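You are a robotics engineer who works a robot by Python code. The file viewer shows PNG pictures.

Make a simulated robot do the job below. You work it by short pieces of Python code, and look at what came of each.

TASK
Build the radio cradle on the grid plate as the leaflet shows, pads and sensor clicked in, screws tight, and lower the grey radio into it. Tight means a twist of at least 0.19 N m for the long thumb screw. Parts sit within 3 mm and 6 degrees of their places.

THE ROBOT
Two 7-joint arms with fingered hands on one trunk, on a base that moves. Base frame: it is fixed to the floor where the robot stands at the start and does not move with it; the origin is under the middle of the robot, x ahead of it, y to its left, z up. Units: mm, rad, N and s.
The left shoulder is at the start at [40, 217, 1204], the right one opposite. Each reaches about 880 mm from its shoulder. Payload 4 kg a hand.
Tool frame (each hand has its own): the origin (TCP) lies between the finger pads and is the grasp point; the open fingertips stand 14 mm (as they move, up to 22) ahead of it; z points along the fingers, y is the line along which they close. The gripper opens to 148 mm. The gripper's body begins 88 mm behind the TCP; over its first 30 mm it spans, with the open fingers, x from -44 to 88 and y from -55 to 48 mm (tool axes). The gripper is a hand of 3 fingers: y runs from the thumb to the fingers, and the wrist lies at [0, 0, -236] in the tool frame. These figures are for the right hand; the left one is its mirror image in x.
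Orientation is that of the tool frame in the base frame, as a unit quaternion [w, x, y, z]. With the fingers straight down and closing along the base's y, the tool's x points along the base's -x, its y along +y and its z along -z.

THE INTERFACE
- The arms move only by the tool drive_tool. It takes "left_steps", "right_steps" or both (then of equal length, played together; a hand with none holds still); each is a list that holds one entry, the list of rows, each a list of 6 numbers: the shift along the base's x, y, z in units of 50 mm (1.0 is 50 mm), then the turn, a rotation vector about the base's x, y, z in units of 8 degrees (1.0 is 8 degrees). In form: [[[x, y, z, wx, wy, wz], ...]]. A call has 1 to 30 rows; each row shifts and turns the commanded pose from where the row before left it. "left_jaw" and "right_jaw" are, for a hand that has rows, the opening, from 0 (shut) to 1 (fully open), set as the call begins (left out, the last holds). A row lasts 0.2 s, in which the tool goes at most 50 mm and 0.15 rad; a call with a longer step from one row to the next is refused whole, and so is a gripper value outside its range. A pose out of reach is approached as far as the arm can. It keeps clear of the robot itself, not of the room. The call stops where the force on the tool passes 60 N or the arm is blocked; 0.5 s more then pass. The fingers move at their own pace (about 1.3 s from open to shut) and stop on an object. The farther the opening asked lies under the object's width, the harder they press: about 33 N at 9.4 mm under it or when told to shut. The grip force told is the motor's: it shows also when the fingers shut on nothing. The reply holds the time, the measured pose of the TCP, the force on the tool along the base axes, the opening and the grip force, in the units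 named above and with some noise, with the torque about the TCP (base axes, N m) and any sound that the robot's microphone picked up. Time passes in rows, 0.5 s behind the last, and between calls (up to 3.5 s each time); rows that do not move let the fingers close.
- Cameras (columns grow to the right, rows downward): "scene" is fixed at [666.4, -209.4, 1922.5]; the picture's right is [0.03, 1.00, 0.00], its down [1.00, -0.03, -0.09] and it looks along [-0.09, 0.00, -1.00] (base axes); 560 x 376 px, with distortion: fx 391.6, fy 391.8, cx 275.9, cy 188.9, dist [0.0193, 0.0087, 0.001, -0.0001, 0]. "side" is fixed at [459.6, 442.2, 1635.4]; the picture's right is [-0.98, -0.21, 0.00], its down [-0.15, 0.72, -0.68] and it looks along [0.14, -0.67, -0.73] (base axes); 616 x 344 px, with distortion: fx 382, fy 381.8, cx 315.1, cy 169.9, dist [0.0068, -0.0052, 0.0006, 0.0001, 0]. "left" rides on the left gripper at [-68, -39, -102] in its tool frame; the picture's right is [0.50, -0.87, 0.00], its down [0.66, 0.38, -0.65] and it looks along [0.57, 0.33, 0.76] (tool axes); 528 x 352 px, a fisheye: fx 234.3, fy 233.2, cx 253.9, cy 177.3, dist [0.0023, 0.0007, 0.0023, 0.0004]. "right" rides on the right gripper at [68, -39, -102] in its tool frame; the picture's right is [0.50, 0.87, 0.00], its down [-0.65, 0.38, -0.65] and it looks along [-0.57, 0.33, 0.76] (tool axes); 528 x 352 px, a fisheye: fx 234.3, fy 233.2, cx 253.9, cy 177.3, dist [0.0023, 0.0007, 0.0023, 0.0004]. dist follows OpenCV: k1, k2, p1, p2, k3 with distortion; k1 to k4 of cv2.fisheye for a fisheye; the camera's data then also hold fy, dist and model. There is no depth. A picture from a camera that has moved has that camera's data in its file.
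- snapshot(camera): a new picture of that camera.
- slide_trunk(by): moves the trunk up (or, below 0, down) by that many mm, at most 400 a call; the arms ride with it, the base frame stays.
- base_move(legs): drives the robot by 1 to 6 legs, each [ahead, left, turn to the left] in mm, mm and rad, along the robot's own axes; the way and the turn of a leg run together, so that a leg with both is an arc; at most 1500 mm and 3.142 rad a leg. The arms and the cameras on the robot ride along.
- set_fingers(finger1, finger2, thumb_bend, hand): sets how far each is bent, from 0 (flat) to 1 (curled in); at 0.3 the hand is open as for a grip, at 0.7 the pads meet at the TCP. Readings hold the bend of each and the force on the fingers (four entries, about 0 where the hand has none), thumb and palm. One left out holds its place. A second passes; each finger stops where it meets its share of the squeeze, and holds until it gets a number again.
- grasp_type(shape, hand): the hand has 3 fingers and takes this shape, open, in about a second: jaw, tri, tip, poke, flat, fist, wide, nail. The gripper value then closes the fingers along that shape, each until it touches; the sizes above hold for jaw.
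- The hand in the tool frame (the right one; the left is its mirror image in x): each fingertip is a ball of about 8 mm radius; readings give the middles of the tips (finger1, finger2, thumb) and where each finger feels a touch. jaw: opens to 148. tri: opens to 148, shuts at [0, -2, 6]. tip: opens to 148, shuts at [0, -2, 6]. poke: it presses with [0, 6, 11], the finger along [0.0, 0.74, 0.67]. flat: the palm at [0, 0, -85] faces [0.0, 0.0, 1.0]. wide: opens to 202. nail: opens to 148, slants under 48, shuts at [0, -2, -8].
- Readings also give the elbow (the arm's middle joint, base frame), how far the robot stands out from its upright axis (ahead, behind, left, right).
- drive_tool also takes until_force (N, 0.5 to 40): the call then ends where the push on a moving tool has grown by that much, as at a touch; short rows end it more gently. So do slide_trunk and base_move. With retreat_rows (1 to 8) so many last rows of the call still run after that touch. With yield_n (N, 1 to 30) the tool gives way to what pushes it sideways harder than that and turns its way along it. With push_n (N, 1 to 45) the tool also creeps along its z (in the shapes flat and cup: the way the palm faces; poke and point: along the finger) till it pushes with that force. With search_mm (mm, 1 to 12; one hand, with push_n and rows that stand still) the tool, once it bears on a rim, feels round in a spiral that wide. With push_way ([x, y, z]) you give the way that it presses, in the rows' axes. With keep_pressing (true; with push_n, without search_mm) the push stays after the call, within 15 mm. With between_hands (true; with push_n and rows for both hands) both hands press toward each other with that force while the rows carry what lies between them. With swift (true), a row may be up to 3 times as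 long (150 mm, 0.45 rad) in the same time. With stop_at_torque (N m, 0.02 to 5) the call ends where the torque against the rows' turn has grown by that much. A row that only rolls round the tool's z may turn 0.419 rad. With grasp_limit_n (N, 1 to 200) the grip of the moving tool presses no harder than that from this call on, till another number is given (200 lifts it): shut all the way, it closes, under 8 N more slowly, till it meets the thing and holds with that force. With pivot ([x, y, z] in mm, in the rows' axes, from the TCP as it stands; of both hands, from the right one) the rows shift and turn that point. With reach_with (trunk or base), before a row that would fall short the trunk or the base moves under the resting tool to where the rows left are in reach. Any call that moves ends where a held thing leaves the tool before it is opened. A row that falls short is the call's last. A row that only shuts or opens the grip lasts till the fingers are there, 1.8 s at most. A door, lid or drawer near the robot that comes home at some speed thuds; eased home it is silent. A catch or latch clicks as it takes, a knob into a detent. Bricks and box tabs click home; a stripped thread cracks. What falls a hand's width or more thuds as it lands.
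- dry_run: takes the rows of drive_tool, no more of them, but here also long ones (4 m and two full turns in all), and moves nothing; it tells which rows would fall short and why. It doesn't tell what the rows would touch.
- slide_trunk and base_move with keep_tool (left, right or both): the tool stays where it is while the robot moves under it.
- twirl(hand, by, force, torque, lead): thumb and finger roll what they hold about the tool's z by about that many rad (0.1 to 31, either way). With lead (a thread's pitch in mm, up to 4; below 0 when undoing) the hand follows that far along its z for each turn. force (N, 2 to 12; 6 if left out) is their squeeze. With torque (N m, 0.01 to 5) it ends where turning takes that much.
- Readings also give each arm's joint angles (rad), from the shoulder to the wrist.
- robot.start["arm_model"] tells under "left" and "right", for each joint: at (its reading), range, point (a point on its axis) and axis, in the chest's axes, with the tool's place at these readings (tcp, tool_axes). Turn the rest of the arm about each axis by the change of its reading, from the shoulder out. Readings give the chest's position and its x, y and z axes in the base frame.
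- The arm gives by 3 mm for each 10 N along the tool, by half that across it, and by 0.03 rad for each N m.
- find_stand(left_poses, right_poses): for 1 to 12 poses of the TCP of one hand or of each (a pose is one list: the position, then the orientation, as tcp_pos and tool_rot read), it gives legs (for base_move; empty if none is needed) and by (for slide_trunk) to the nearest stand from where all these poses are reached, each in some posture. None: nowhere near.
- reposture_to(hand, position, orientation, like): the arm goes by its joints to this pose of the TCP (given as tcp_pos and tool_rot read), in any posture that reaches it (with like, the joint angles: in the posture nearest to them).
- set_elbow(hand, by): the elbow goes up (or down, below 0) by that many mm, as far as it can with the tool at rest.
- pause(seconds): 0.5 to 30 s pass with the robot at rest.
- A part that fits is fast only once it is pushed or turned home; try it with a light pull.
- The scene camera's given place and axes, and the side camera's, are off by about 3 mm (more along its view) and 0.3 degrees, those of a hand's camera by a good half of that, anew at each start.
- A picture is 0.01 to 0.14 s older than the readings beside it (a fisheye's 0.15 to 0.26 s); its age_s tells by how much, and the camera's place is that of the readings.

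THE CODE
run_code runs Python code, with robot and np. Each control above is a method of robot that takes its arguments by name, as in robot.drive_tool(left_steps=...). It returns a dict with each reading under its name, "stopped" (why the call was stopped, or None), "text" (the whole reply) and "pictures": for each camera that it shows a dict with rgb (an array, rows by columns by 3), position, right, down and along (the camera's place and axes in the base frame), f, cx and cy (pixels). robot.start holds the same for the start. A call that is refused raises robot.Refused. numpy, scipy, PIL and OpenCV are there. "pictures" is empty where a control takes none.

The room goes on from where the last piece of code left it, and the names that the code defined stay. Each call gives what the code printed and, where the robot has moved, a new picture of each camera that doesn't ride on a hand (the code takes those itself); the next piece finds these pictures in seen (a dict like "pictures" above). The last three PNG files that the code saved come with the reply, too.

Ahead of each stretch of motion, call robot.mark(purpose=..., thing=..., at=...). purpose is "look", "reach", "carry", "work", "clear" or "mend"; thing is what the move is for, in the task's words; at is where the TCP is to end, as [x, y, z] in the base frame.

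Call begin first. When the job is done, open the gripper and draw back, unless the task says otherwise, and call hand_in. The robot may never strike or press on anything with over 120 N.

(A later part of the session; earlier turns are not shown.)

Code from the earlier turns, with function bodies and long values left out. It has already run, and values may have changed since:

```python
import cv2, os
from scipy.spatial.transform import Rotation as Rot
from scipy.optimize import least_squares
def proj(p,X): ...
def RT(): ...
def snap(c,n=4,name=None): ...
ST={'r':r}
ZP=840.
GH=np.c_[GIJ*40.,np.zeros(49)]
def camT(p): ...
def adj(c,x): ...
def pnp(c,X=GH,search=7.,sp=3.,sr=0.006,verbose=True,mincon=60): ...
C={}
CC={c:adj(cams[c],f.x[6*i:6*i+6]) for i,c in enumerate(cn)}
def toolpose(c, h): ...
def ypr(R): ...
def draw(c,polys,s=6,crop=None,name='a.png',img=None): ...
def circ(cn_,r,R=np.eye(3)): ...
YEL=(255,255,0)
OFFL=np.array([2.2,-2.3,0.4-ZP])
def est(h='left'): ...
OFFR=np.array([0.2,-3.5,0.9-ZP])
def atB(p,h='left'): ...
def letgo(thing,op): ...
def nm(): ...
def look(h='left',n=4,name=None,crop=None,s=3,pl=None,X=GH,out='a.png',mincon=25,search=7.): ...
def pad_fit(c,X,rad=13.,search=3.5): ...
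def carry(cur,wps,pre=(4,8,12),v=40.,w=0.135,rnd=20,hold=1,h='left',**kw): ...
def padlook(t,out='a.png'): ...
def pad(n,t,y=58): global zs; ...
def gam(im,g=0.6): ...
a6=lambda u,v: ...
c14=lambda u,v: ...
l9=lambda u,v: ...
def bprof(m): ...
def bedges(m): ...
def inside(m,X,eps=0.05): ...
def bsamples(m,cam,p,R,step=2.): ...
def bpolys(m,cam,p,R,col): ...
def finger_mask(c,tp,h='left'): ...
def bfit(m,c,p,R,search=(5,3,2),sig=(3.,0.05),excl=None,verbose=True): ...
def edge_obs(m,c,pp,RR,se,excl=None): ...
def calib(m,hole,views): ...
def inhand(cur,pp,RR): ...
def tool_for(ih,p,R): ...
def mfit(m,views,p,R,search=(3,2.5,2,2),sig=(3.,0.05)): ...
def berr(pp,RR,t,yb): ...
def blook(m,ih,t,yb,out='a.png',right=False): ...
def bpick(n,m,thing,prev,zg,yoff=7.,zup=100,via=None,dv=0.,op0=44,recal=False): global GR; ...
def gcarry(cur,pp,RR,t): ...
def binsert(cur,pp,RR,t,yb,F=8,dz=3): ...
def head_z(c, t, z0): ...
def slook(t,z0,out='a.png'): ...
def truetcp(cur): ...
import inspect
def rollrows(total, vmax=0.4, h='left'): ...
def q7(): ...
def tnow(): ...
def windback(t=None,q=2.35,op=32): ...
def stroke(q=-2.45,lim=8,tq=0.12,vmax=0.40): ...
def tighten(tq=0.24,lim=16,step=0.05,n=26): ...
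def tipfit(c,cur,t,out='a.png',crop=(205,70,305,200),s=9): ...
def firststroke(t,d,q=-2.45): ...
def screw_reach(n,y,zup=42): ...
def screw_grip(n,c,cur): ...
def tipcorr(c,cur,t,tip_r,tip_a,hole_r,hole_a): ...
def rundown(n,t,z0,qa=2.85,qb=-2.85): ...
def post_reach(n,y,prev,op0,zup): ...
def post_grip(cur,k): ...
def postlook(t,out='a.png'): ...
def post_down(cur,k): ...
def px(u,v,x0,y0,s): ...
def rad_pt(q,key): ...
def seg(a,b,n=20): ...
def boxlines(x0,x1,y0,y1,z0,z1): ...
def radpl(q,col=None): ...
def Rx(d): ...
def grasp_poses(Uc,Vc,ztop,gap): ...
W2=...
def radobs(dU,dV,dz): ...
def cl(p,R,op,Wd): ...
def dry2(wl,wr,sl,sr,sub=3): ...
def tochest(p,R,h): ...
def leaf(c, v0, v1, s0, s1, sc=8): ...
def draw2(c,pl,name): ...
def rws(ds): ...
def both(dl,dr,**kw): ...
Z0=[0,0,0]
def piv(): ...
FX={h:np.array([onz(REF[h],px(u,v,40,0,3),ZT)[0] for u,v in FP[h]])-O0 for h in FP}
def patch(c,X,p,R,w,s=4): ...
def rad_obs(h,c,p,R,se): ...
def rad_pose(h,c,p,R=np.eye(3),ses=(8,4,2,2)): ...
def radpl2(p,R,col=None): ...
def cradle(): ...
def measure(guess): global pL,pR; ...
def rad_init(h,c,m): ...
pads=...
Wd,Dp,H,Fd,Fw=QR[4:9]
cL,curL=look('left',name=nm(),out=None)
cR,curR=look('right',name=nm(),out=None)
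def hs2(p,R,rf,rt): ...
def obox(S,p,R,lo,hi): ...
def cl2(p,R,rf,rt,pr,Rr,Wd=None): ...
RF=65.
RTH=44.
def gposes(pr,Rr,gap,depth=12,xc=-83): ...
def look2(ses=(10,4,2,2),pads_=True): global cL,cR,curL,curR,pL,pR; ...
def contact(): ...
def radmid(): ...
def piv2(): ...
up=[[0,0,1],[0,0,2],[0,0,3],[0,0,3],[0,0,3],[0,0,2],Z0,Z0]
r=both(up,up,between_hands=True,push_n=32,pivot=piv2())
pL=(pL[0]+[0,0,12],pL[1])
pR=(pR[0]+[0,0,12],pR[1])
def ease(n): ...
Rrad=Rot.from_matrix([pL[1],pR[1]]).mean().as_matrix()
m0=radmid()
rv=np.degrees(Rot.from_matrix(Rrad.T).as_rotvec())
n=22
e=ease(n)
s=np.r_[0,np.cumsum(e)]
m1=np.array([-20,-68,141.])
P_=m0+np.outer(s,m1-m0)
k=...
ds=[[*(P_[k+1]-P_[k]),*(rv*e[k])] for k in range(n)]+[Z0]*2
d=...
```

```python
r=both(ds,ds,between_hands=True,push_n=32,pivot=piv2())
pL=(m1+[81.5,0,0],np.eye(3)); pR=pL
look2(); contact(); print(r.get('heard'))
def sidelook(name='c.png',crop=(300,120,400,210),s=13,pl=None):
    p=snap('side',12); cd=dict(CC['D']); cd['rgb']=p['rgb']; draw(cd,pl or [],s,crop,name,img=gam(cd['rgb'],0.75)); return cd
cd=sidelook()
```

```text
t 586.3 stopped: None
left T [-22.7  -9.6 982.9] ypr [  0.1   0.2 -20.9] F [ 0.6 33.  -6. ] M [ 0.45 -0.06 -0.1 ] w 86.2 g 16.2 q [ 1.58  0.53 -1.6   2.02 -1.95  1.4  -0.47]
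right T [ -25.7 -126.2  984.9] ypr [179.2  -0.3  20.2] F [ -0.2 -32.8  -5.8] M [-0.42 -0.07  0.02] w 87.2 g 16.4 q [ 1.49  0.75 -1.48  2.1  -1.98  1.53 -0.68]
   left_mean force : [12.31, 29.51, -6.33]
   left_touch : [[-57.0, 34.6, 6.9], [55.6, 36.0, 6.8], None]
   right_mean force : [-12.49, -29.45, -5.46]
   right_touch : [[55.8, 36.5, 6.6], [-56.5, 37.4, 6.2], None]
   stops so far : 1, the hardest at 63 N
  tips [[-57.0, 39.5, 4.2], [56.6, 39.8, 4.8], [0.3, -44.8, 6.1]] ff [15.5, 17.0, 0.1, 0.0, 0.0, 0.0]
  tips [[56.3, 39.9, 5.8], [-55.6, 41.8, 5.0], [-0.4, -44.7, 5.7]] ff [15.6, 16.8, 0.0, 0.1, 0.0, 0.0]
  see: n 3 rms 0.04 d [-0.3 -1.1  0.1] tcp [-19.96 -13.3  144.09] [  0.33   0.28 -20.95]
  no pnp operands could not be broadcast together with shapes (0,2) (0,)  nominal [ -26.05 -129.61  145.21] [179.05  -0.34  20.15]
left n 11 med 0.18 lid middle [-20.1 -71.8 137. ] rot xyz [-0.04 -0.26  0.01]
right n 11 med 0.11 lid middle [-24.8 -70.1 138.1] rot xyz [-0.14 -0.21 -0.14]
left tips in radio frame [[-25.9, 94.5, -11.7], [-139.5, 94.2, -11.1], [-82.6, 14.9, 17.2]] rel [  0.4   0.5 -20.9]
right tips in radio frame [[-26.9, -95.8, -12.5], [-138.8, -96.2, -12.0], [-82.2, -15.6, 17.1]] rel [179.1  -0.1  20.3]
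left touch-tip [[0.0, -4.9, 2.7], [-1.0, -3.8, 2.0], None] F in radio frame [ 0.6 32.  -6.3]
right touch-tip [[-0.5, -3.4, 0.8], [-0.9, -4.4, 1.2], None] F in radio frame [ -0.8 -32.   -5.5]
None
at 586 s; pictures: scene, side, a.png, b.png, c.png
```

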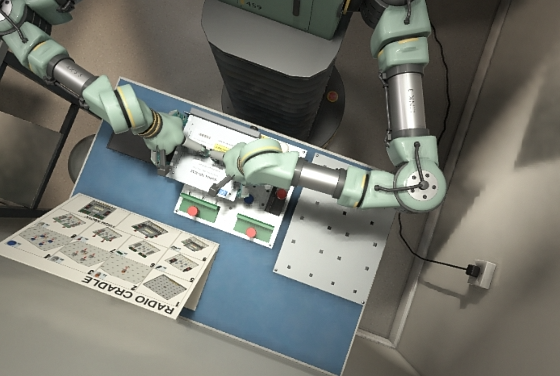

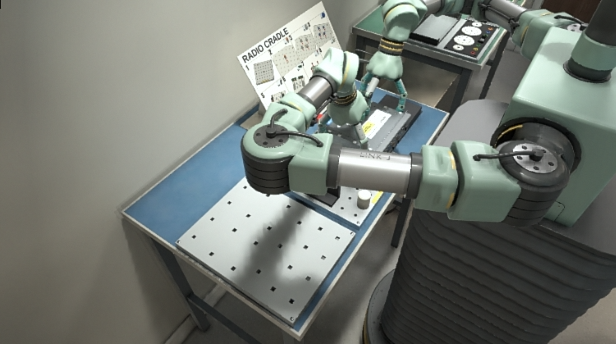

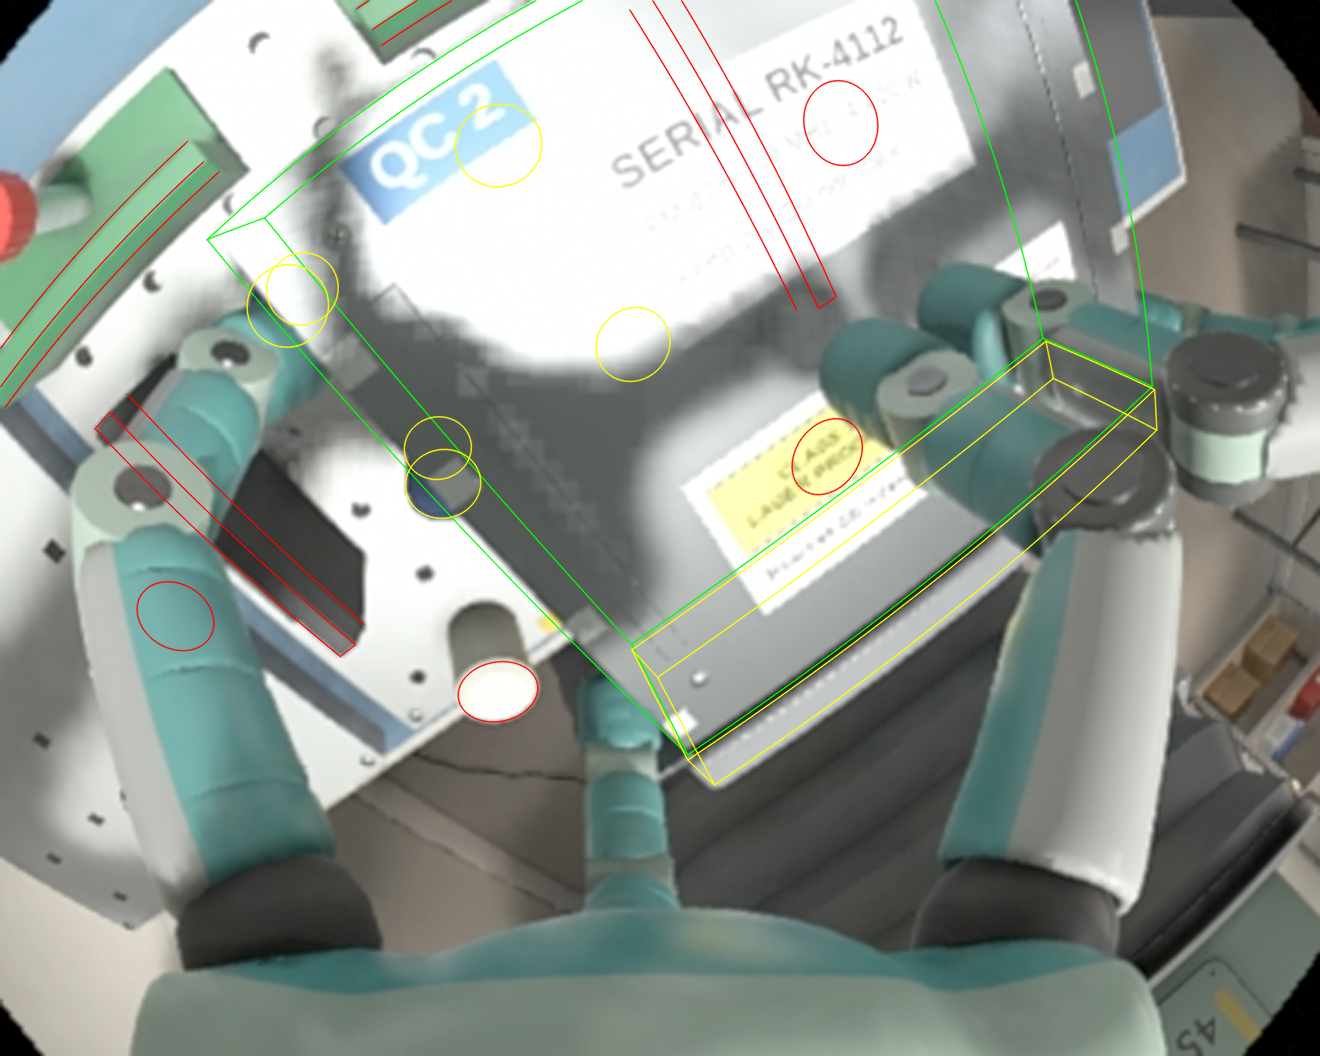

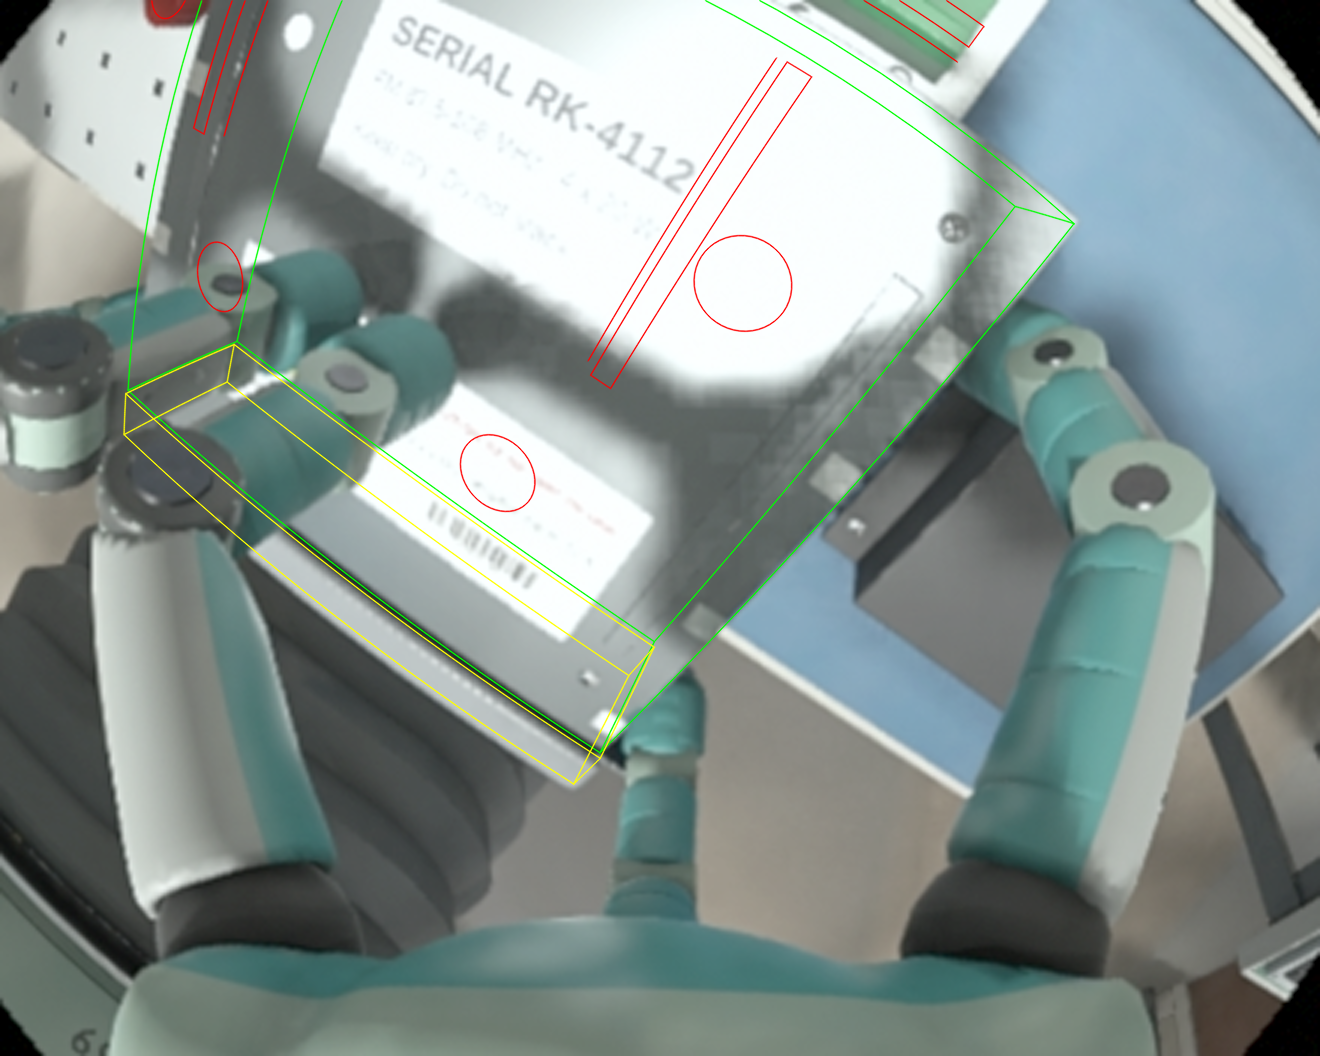

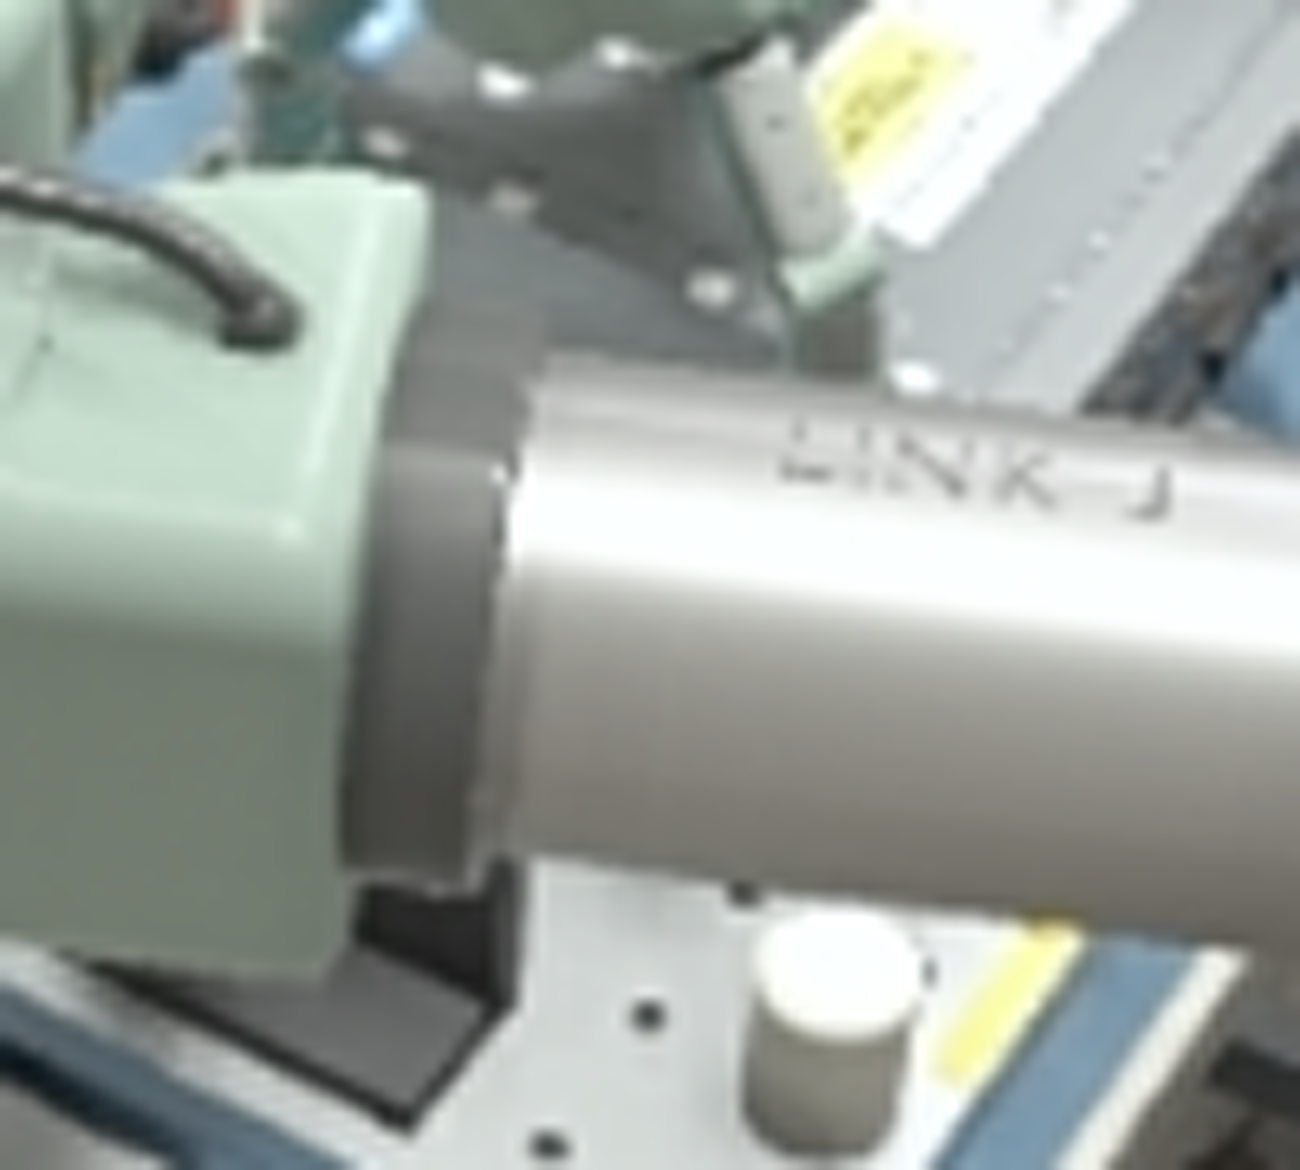

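```python
pts={'sensor':[0,0,28],'sb':[0,0,0],'FL':[-40,40,33],'BL':[40,40,33],'FR':[-40,-40,33],'BR':[40,-40,33]}
for dU,dV in [(0,-80),(0,-110),(0,-140),(25,-110),(25,-140),(-10,-228)]:
    c_=dict(cL); c_['position']=cL['position']+[dU,dV,0]
    print((dU,dV),{k:((proj(c_,np.array(v,float))[0]-[40,0])*3).round(0).astype(int).tolist() for k,v in pts.items()})
draw(cL,[(circ([-40,40,33],13),YEL)],14,(150,125,230,195),'a.png')
```

```text
(0, -80) {'sensor': [280, 467], 'sb': [291, 438], 'FL': [281, 613], 'BL': [123, 465], 'FR': [442, 483], 'BR': [286, 305]}
(0, -110) {'sensor': [223, 520], 'sb': [238, 486], 'FL': [232, 655], 'BL': [76, 518], 'FR': [377, 534], 'BR': [218, 367]}
(0, -140) {'sensor': [173, 568], 'sb': [190, 531], 'FL': [189, 694], 'BL': [37, 567], 'FR': [317, 583], 'BR': [158, 427]}
(25, -110) {'sensor': [272, 565], 'sb': [281, 528], 'FL': [279, 692], 'BL': [125, 564], 'FR': [422, 579], 'BR': [268, 423]}
(25, -140) {'sensor': [221, 610], 'sb': [233, 571], 'FL': [235, 727], 'BL': [85, 609], 'FR': [364, 624], 'BR': [208, 479]}
(-10, -228) {'sensor': [45, 672], 'sb': [65, 632], 'FL': [74, 773], 'BL': [-62, 668], 'FR': [160, 689], 'BR': [9, 562]}
at 586 s; pictures: a.png
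```

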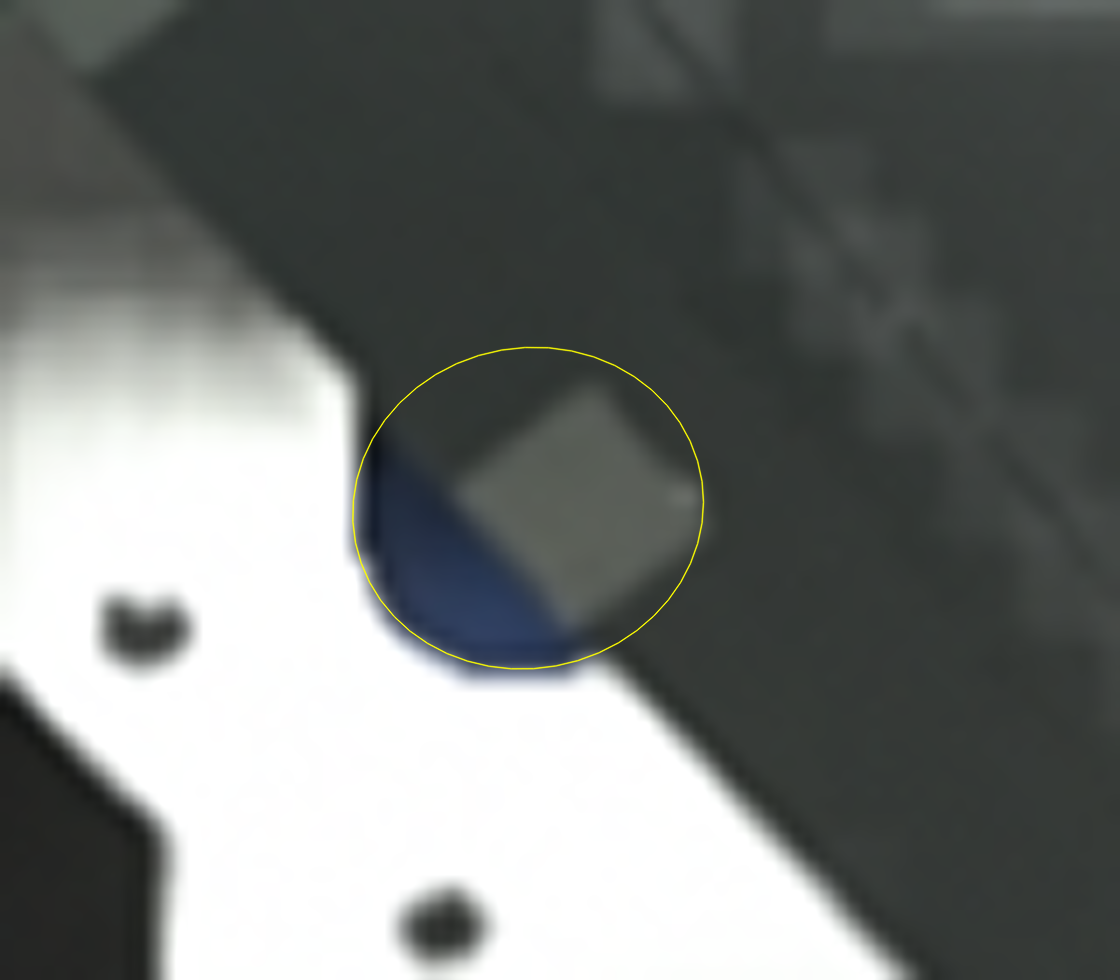

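```python
def carry2(wps,m0,vmax=12.,rnd=25.,rot=(0,0,0),hold=2,F=32,**kw):
    P_=[np.array(m0,float)]+[np.array(w_,float) for w_ in wps]; L=np.r_[0,np.cumsum([np.linalg.norm(b-a) for a,b in zip(P_,P_[1:])])]
    n=3
    while ease(n).max()*L[-1]>vmax: n+=1
    e=ease(n); tt=np.r_[0,np.cumsum(e)]*L[-1]; Q=[]
    for t_ in tt:
        hw=max(0,min(rnd,t_,L[-1]-t_)); u=np.linspace(t_-hw,t_+hw,15); Q.append([np.interp(u,L,np.array(P_)[:,i]).mean() for i in range(3)])
    Q=np.array(Q); ds=[[*(Q[k+1]-Q[k]),*(np.array(rot,float)*e[k])] for k in range(n)]+[Z0]*hold
    return ds,Q
m0=np.array([-21.5,-71.2,137.4]); m1=np.array([-31.5,-299.3,80.])
ds,Q=carry2([[-29,-245,137.4],[-31.5,-299.3,100],m1],m0,vmax=12,hold=1); print(len(ds))
f_=lambda X,p_:round(float(obox(np.c_[X,np.zeros(len(X))],p_+[81.5,0,0],np.eye(3),np.array([-181,-103,-50]),np.array([0,90,0])).min()),1)
print([f_(circ([0,-120,77],12.6),q_) for q_ in Q])
A,B=gposes(np.array([81.5,0,0]),np.eye(3),-9)
print([min(list({k:v for k,v in cl2(A[0]+q_,A[1],RF,RTH,q_+[81.5,0,0],np.eye(3),W2).items() if k in W2}.values())+[99]) for q_ in Q])
d=robot.dry_run(left_steps=[rws(ds)],right_steps=[rws(ds)]); print(d['text']); assert 'every row is in reach' in d['text'] and len(ds)<=30
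robot.mark(purpose='mend',thing='grey radio',at=atB(tnow()+m1-m0-[0,0,13]))
r=both(ds,ds,between_hands=True,push_n=32,pivot=piv2())
pL=(m1+[81.5,0,0],np.eye(3)); pR=pL
look2(); contact(); print(r.get('heard'))
cd=sidelook()
```

```text
26
[10.4, 10.4, 10.4, 10.4, 10.4, 10.4, 10.4, 10.4, 10.4, 10.4, 10.4, 10.4, 10.4, 10.4, 10.4, 12.2, 19.9, 29.3, 39.1, 48.8, 58.3, 66.1, 73.1, 76.7, 76.7, 76.7]
[99, 99, 99, 99, 99, 99, 99, 99, 99, 99, 99, 99, 99, 99, 99, 99, 99, 99, 99, 99, 99, 99, 99, 99, 99, 99]
every row is in reach
left fingertips at the last pose, as now bent (base frame): [[489.0, -515.0, 911.0], [385.0, -472.0, 909.0], [407.0, -566.0, 942.0]]
right fingertips at the last pose, as now bent (base frame): [[426.0, -665.0, 912.0], [322.0, -624.0, 911.0], [403.0, -571.0, 942.0]]
t 589.5 stopped: stopped in row 14 (left hand): the held thing left the tool; the commanded pose is now the measured one
left T [ -27.8 -122.4  987.7] ypr [ -0.4  -0.2 -22.1] F [-0.4 -0.1 -0.5] M [0.   0.02 0.  ] w 88.5 g 0.1 q [ 1.57  0.23 -1.58  1.86 -2.    1.39 -0.33]
right T [ -30.6 -251.6  987.2] ypr [179.5  -0.4  21.5] F [ 0.3  0.6 -0.6] M [ 0.02  0.02 -0.03] w 79.8 g 0.1 q [ 1.48  1.09 -1.47  2.07 -1.84  1.55 -1.06]
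   stops so far : 1, the hardest at 63 N
   stopped in row 14 (left hand) : the held thing left the tool; the commanded pose is now the measured one
  tips [[-62.8, 38.3, 4.2], [56.2, 32.6, 5.9], [0.3, -44.8, 6.1]] ff [0.0, 0.0, 0.0, 0.0, 0.1, 0.0]
  tips [[56.2, 30.7, 6.0], [-58.1, 32.5, 5.8], [-0.4, -44.7, 5.7]] ff [0.0, 0.0, 0.0, 0.0, 0.0, 0.1]
  see: n 11 rms 0.12 d [ 0.  -5.2  1.2] tcp [ -25.99 -130.31  148.67] [ -0.17  -0.17 -22.16]
  no pnp operands could not be broadcast together with shapes (0,2) (0,)  nominal [ -30.05 -255.36  147.94] [179.47  -0.45  21.45]
left n 1 med 0.0 lid middle [ -29.3 -301.    77.8] rot xyz [-0.49 -0.85  0.18]
Traceback (most recent call last):
  File "code129", line 20, in <module>
    look2(); contact(); print(r.get('heard'))
    ~~~~~^^
  File "code123", line 17, in look2
    pL=rad_pose('left',cL,*pL,ses=ses); pR=rad_pose('right',cR,*pR,ses=ses)
                                           ~~~~~~~~^^^^^^^^^^^^^^^^^^^^^^^^
  File "code117", line 26, in rad_pose
    f=least_squares(lambda x:np.r_[(proj(c,X@(Rot.from_rotvec(x[3:]).as_matrix()@R).T+p+x[:3])-uv).ravel()/0.3,x[:3]/10,x[3:]/0.1],np.zeros(6),loss='cauchy')
  File "code117", line 26, in <lambda>
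    f=least_squares(lambda x:np.r_[(proj(c,X@(Rot.from_rotvec(x[3:]).as_matrix()@R).T+p+x[:3])-uv).ravel()/0.3,x[:3]/10,x[3:]/0.1],np.zeros(6),loss='cauchy')
                                           ~^~~~~~~~~~~~~~~~~~~~~~~~~~~~~~~~~~~~~~~~~
ValueError: matmul: Input operand 1 has a mismatch in its core dimension 0, with gufunc signature (n?,k),(k,m?)->(n?,m?) (size 3 is different from 0)
at 590 s; pictures: scene, side
```

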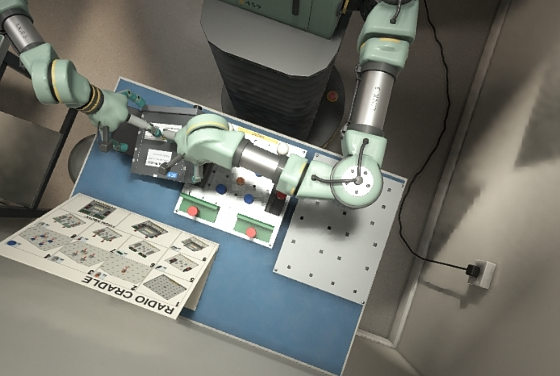

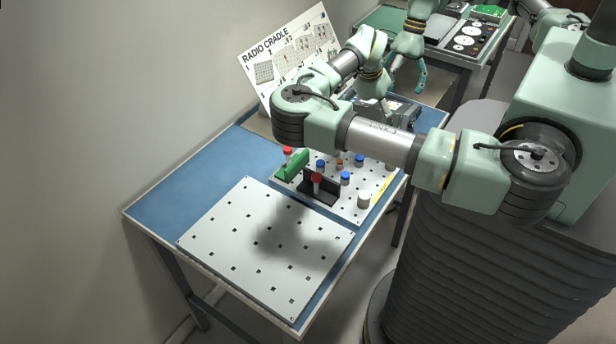

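```python
print(r['text']); print(Q[10:17].round(1))
cL,curL=look('left',name=nm(),out=None); cR,curR=look('right',name=nm(),out=None); C['M2_L']=cL; C['M2_R']=cR
draw2(cL,cradle()+pads,'a.png'); draw2(cR,cradle(),'b.png')
p=snap('scene',10); cs=dict(CC['S']); cs['rgb']=p['rgb']; C['S11']=cs
draw(cs,[],6,(90,75,310,255),'c.png',img=gam(cs['rgb'],0.8))
```

```text
clock: 589.5
left_tcp_pos: [475.1, -409.6, 987.7]
left_tool_rot: [-0.034, 0.187, 0.964, -0.189]
left_force: [-0.4, 0.1, -0.5]
left_torque: [0.01, 0.02, 0.0]
left_width: 88.5
left_gripper_force: 0.1
left_shape: fingers
left_bend: [0.35, 0.39, 0.5]
left_finger forces: [0.0, 0.0, 0.0, 0.0, 0.1, 0.0]
left_fingertips: [[-62.8, 38.3, 4.2], [56.2, 32.6, 5.9], [0.3, -44.8, 6.1]]
left_joint angles: [1.573, 0.234, -1.585, 1.862, -2.0, 1.386, -0.326]
left_elbow: [597.5, -58.3, 1211.9]
right_tcp_pos: [424.9, -528.7, 987.2]
right_tool_rot: [-0.183, 0.964, -0.189, 0.038]
right_force: [0.5, 0.5, -0.6]
right_torque: [0.03, 0.01, -0.03]
right_width: 79.8
right_gripper_force: 0.1
right_shape: fingers
right_bend: [0.4, 0.39, 0.49]
right_finger forces: [0.0, 0.0, 0.0, 0.0, 0.0, 0.1]
right_fingertips: [[56.2, 30.7, 6.0], [-58.1, 32.5, 5.8], [-0.4, -44.7, 5.7]]
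right_joint angles: [1.485, 1.086, -1.468, 2.072, -1.841, 1.546, -1.063]
right_elbow: [140.1, -737.1, 1197.1]
left joints allow a turn about the tool's z of: [2.793, -3.84]
right joints allow a turn about the tool's z of: [4.189, -1.92]
trunk travel left (down, up): [-382.0, 123.0]
robot x, y, heading: [120.0, -158.4, -0.39]
stands out: [517.0, 276.0, 322.0, 596.0]
chest position: [123.2, -163.7, 1210.9]
chest axes: [[0.9267, -0.3758, -0.0047], [0.3758, 0.9267, 0.001], [0.004, -0.0027, 1.0]]
stops so far: 1, the hardest at 63 N
stopped in row 14 (left hand): the held thing left the tool; the commanded pose is now the measured one
[[ -25.8 -171.8  137.4]
 [ -26.3 -183.5  137.4]
 [ -26.9 -195.2  137.4]
 [ -27.4 -206.9  137.4]
 [ -27.9 -218.6  137.4]
 [ -28.4 -230.1  136.6]
 [ -28.8 -241.1  134.4]]
  no pnp operands could not be broadcast together with shapes (0,2) (0,)  nominal [ -26.16 -124.74  147.54] [ -0.24  -0.07 -22.04]
  no pnp operands could not be broadcast together with shapes (0,2) (0,)  nominal [ -30.05 -255.36  147.94] [179.47  -0.45  21.45]
at 590 s; pictures: a.png, b.png, c.png
```

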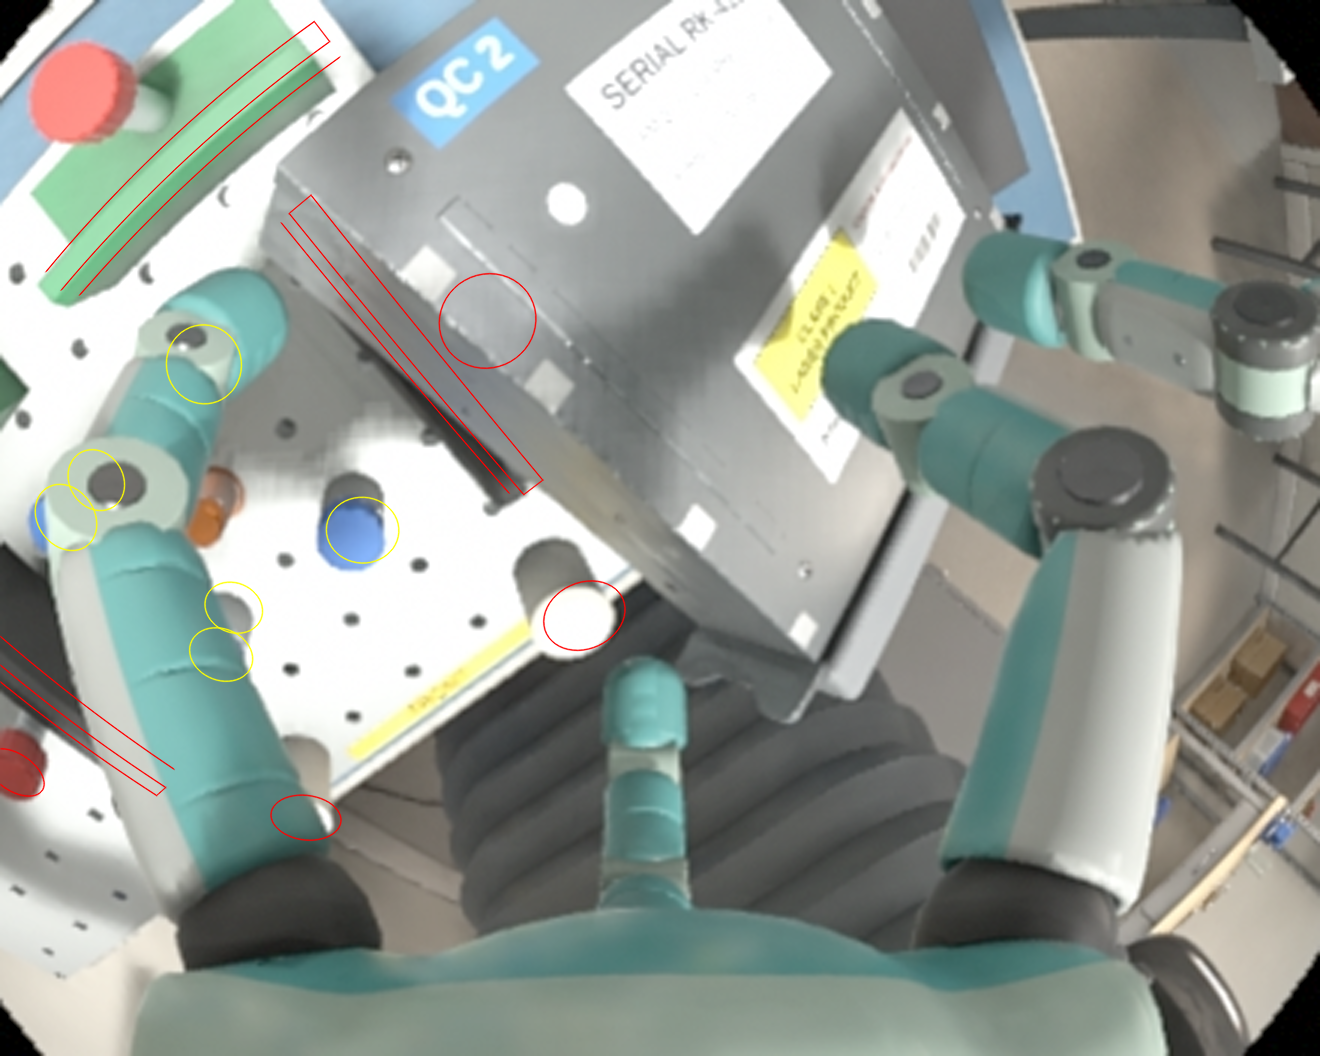

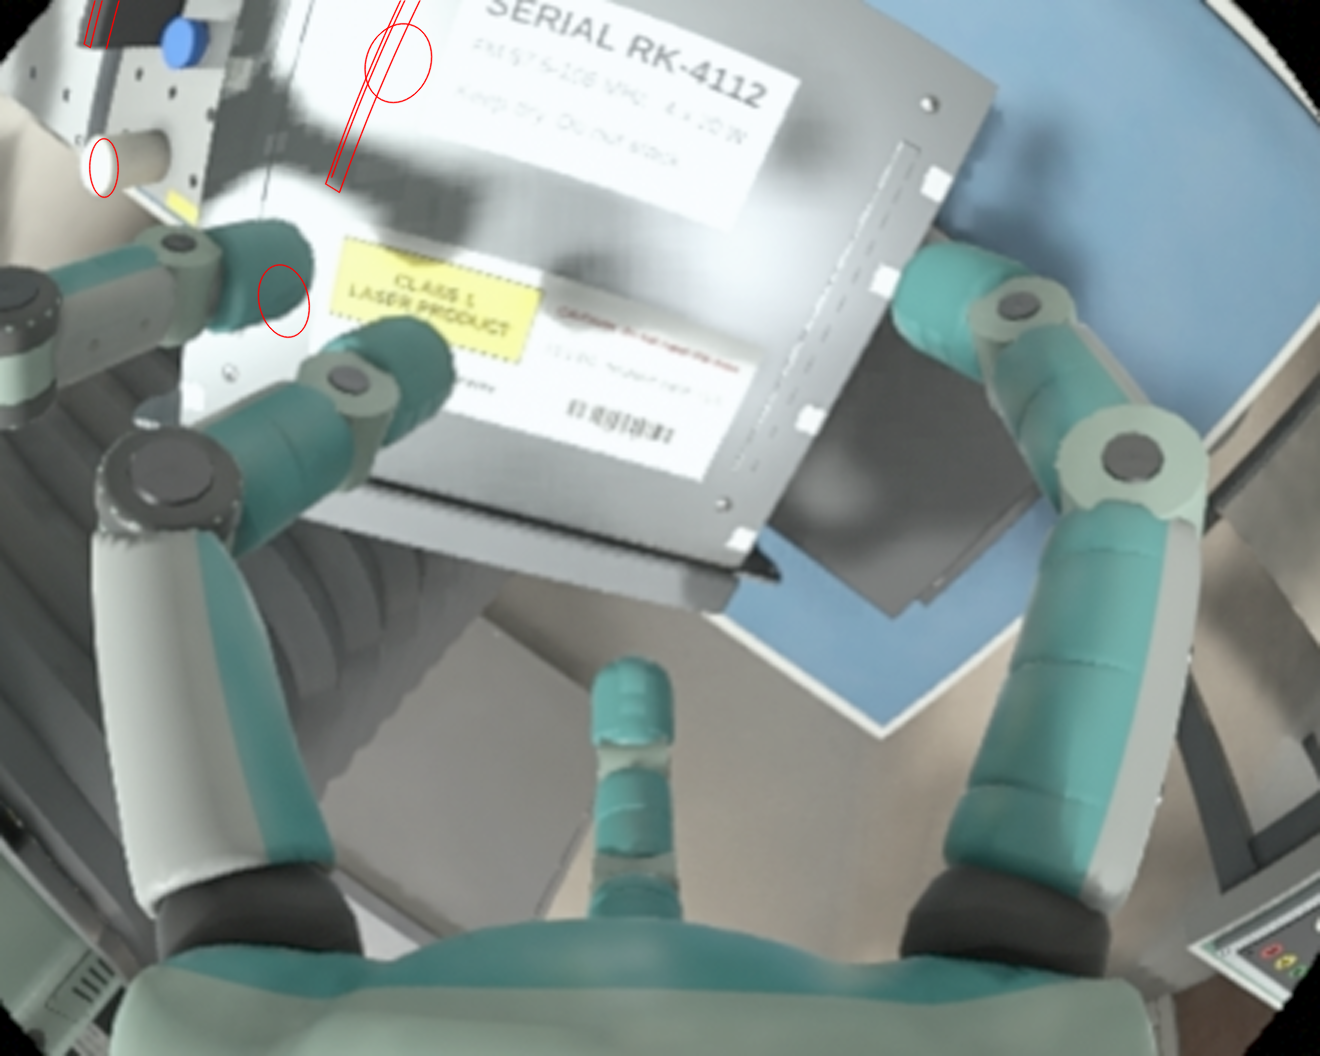

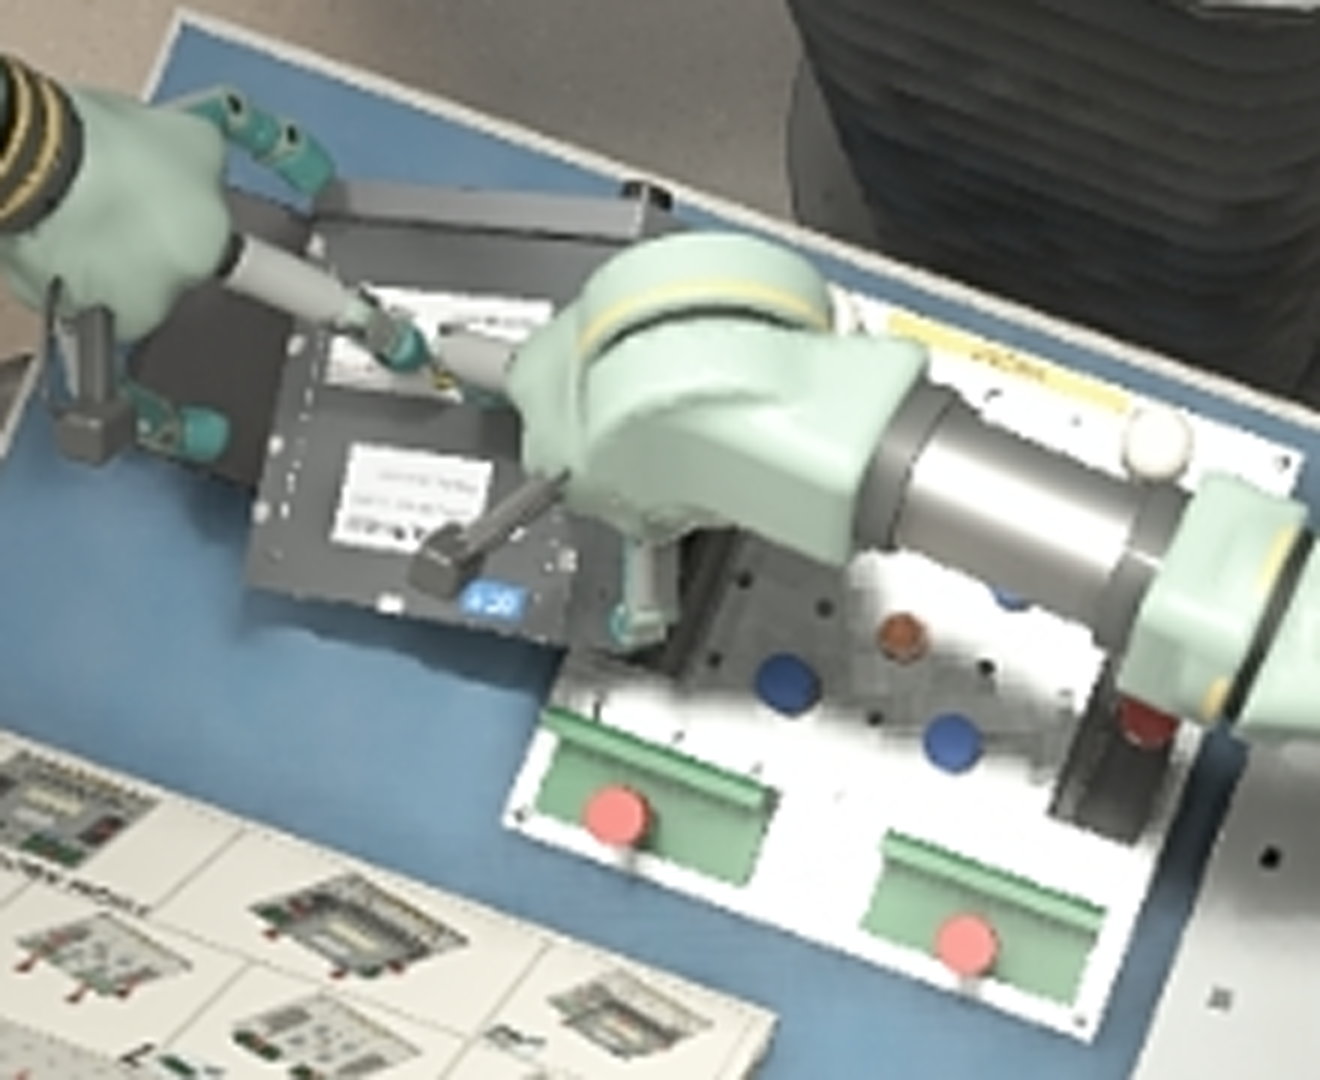

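```python
def look3(h,search=8.,sp=4.,sr=0.005,n=5):
    p=snap(h,n,nm()); c=camT(p); c=adj(c,np.r_[(OFFL if h=='left' else OFFR)+[0,0,ZP],0,0,0.002*(h=='left')])
    try:
        c2=pnp(c,GH,mincon=25,search=search,sp=sp,sr=sr,verbose=False); idx,uv=c2['obs']
        print('  see',h,'n',len(idx),'rms',(proj(c2,GH[idx])-uv).std().round(2),'d',c2['x'][:3].round(1),np.degrees(c2['x'][3:]).round(2))
    except Exception as e: c2=c; print('  no pnp',h)
    return c2,toolpose(c2,h)
cL,curL=look3('left'); cR,curR=look3('right'); print(truetcp(curL),tnow(),curR[0],est('right')[0])
a=rad_init('left',cL,{0:(397,161),1:(437,148),2:(540,60),3:(696,235),4:(832,73),5:(805,571),9:(735,362),8:(833,483),15:(278,170),6:(803,629),7:(697,526)})
b=rad_init('right',cR,{0:(930,103),1:(735,232),2:(724,504),3:(741,539),4:(811,418),12:(997,88),5:(703,482),6:(758,356),14:(229,373)})
pL=rad_pose('left',cL,*a,ses=(4,2,2)); pR=rad_pose('right',cR,*b,ses=(4,2,2))
for pp in (pL,pR):
    print({k:(pp[1]@np.array(v)+pp[0]).round(1).tolist() for k,v in {'BLB':(0,Wd/2,-H),'BLF':(-Dp,Wd/2,-H),'TLB':(0,Wd/2,0),'TLF':(-Dp,Wd/2,0),'BRB':(0,-Wd/2,-H),'BRF':(-Dp,-Wd/2,-H),'TRB':(0,-Wd/2,0),'TRF':(-Dp,-Wd/2,0)}.items()})
    X=(circ([0,-120,77],12.6)-pp[0])@pp[1]; print('screw rim in radio frame, highest',X[X[:,2].argmax()].round(1))
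sens=[(circ([0,0,0],9),YEL),(circ([0,0,28],7.5),YEL)]
draw(cL,radpl2(*pL)+cradle()+pads+sens,6,(40,40,280,240),'a.png',img=gam(cL['rgb'],0.8))
cs=C['S11']; draw(cs,[(circ([u,v,33],13),YEL) for u in (40,-40) for v in (40,-40)]+sens,16,(205,150,280,215),'b.png',img=gam(cs['rgb'],0.8))
cd=sidelook('c.png',(305,130,385,200),15)
```

```text
see left n 11 rms 0.12 d [-0.3 -5.3  1.4] [-0.12 -0.13  0.08]
  see right n 3 rms 0.06 d [ 1.1 -6.8 -0.8] [-0.05 -0.05 -0.05]
[ -27.41 -129.94  148.61] [ -26.39 -125.66  148.04] [ -28.9  -262.17  147.07] [ -30.41 -255.14  148.1 ]
left n 2 med 0.0 lid middle [   5.  -156.6  180.2] rot xyz [-80.29  18.18   9.07]
Traceback (most recent call last):
  File "code131", line 11, in <module>
    pL=rad_pose('left',cL,*a,ses=(4,2,2)); pR=rad_pose('right',cR,*b,ses=(4,2,2))
                                              ~~~~~~~~^^^^^^^^^^^^^^^^^^^^^^^^^^^
  File "code117", line 26, in rad_pose
    f=least_squares(lambda x:np.r_[(proj(c,X@(Rot.from_rotvec(x[3:]).as_matrix()@R).T+p+x[:3])-uv).ravel()/0.3,x[:3]/10,x[3:]/0.1],np.zeros(6),loss='cauchy')
  File "code117", line 26, in <lambda>
    f=least_squares(lambda x:np.r_[(proj(c,X@(Rot.from_rotvec(x[3:]).as_matrix()@R).T+p+x[:3])-uv).ravel()/0.3,x[:3]/10,x[3:]/0.1],np.zeros(6),loss='cauchy')
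                                           ~^~~~~~~~~~~~~~~~~~~~~~~~~~~~~~~~~~~~~~~~~
ValueError: matmul: Input operand 1 has a mismatch in its core dimension 0, with gufunc signature (n?,k),(k,m?)->(n?,m?) (size 3 is different from 0)
at 590 s; pictures: none, as the robot has not moved
```

```python
def rad_init(h,c,m,x0):
    X=FX[h][list(m)]; uv=np.array([px(u,v,40,0,3) for u,v in m.values()])
    f=least_squares(lambda x:(proj(c,X@Rot.from_rotvec(x[3:]).as_matrix().T+x[:3])-uv).ravel(),x0); print('init rms',f.fun.std().round(2))
    return f.x[:3],Rot.from_rotvec(f.x[3:]).as_matrix()
x0=[50,-190,95,0.4,0,0.2]
a=rad_init('left',cL,{0:(397,161),1:(437,148),2:(540,60),3:(696,235),4:(832,73),5:(805,571),9:(735,362),8:(833,483),15:(278,170),6:(803,629),7:(697,526)},x0)
b=rad_init('right',cR,{0:(930,103),1:(735,232),2:(724,504),3:(741,539),4:(811,418),12:(997,88),5:(703,482),6:(758,356),14:(229,373)},x0)
pL=rad_pose('left',cL,*a,ses=(4,2,2)); pR=rad_pose('right',cR,*b,ses=(4,2,2))
for pp in (pL,pR):
    print({k:(pp[1]@np.array(v)+pp[0]).round(1).tolist() for k,v in {'BLB':(0,Wd/2,-H),'BLF':(-Dp,Wd/2,-H),'TLB':(0,Wd/2,0),'TLF':(-Dp,Wd/2,0),'BRB':(0,-Wd/2,-H),'BRF':(-Dp,-Wd/2,-H),'TRB':(0,-Wd/2,0),'TRF':(-Dp,-Wd/2,0)}.items()})
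    X=(circ([0,-120,77],12.6)-pp[0])@pp[1]; print('screw rim in radio frame, highest',X[X[:,2].argmax()].round(1))
def shift(a,b,box):
    x0,y0,x1,y1=box; A=a[y0:y1,x0:x1].astype(np.float32).mean(2); B=b[y0:y1,x0:x1].astype(np.float32).mean(2)
    hp=lambda I:I-cv2.GaussianBlur(I,(0,0),3)
    Wm=np.eye(2,3,dtype=np.float32); cc,Wm=cv2.findTransformECC(hp(A),hp(B),Wm,cv2.MOTION_TRANSLATION); return Wm[:,2].round(2),round(cc,2)
for nm_,box in {'green':(172,200,280,250),'leaflet':(20,230,200,300),'table corner':(108,70,150,95),'socket':(462,255,500,295),'tray':(280,250,370,305)}.items():
    print(nm_,[shift(C['S9']['rgb'],C[k]['rgb'],box) for k in ('S10','S11')])
sens=[(circ([0,0,0],9),YEL),(circ([0,0,28],7.5),YEL)]
draw(cL,radpl2(*pL)+cradle()+pads+sens,6,(40,40,280,240),'a.png',img=gam(cL['rgb'],0.8))
cs=C['S11']; draw(cs,[(circ([u,v,33],13),YEL) for u in (40,-40) for v in (40,-40)]+sens,16,(205,150,280,215),'b.png',img=gam(cs['rgb'],0.8))
cd=sidelook('c.png',(305,130,385,200),15)
```

```text
init rms 0.44
init rms 0.94
left n 13 med 0.2 lid middle [ -11.4 -207.9  104.6] rot xyz [24.86  2.16  9.25]
right n 5 med 0.06 lid middle [ -12.9 -206.3  104.1] rot xyz [25.06  2.79  9.44]
{'BLB': [52.3, -93.9, 94.4], 'BLF': [-106.8, -119.9, 100.5], 'TLB': [57.3, -114.2, 139.3], 'TLF': [-101.7, -140.1, 145.4], 'BRB': [75.7, -255.2, 19.0], 'BRF': [-83.4, -281.1, 25.1], 'TRB': [80.7, -275.4, 63.8], 'TRF': [-78.4, -301.3, 69.9]}
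screw rim in radio frame, highest [-53.9  54.5 -54.6]
{'BLB': [50.3, -92.1, 93.3], 'BLF': [-108.6, -118.5, 101.2], 'TLB': [55.9, -112.4, 138.1], 'TLF': [-103.0, -138.8, 145.9], 'BRB': [73.3, -253.1, 17.4], 'BRF': [-85.6, -279.5, 25.2], 'TRB': [78.9, -273.4, 62.2], 'TRF': [-80.0, -299.9, 70.0]}
screw rim in radio frame, highest [-52.1  52.9 -53.1]
green [(array([0.03, 0.06], dtype=float32), 0.82), (array([0.03, 0.01], dtype=float32), 0.97)]
leaflet [(array([-0.,  0.], dtype=float32), 1.0), (array([0., 0.], dtype=float32), 1.0)]
table corner [(array([0.  , 0.02], dtype=float32), 0.68), (array([0.47, 0.26], dtype=float32), 0.76)]
socket [(array([-0.01,  0.02], dtype=float32), 0.99), (array([0.03, 0.02], dtype=float32), 0.99)]
tray [(array([-0.  , -0.01], dtype=float32), 1.0), (array([-0., -0.], dtype=float32), 1.0)]
at 590 s; pictures: a.png, b.png, c.png
```

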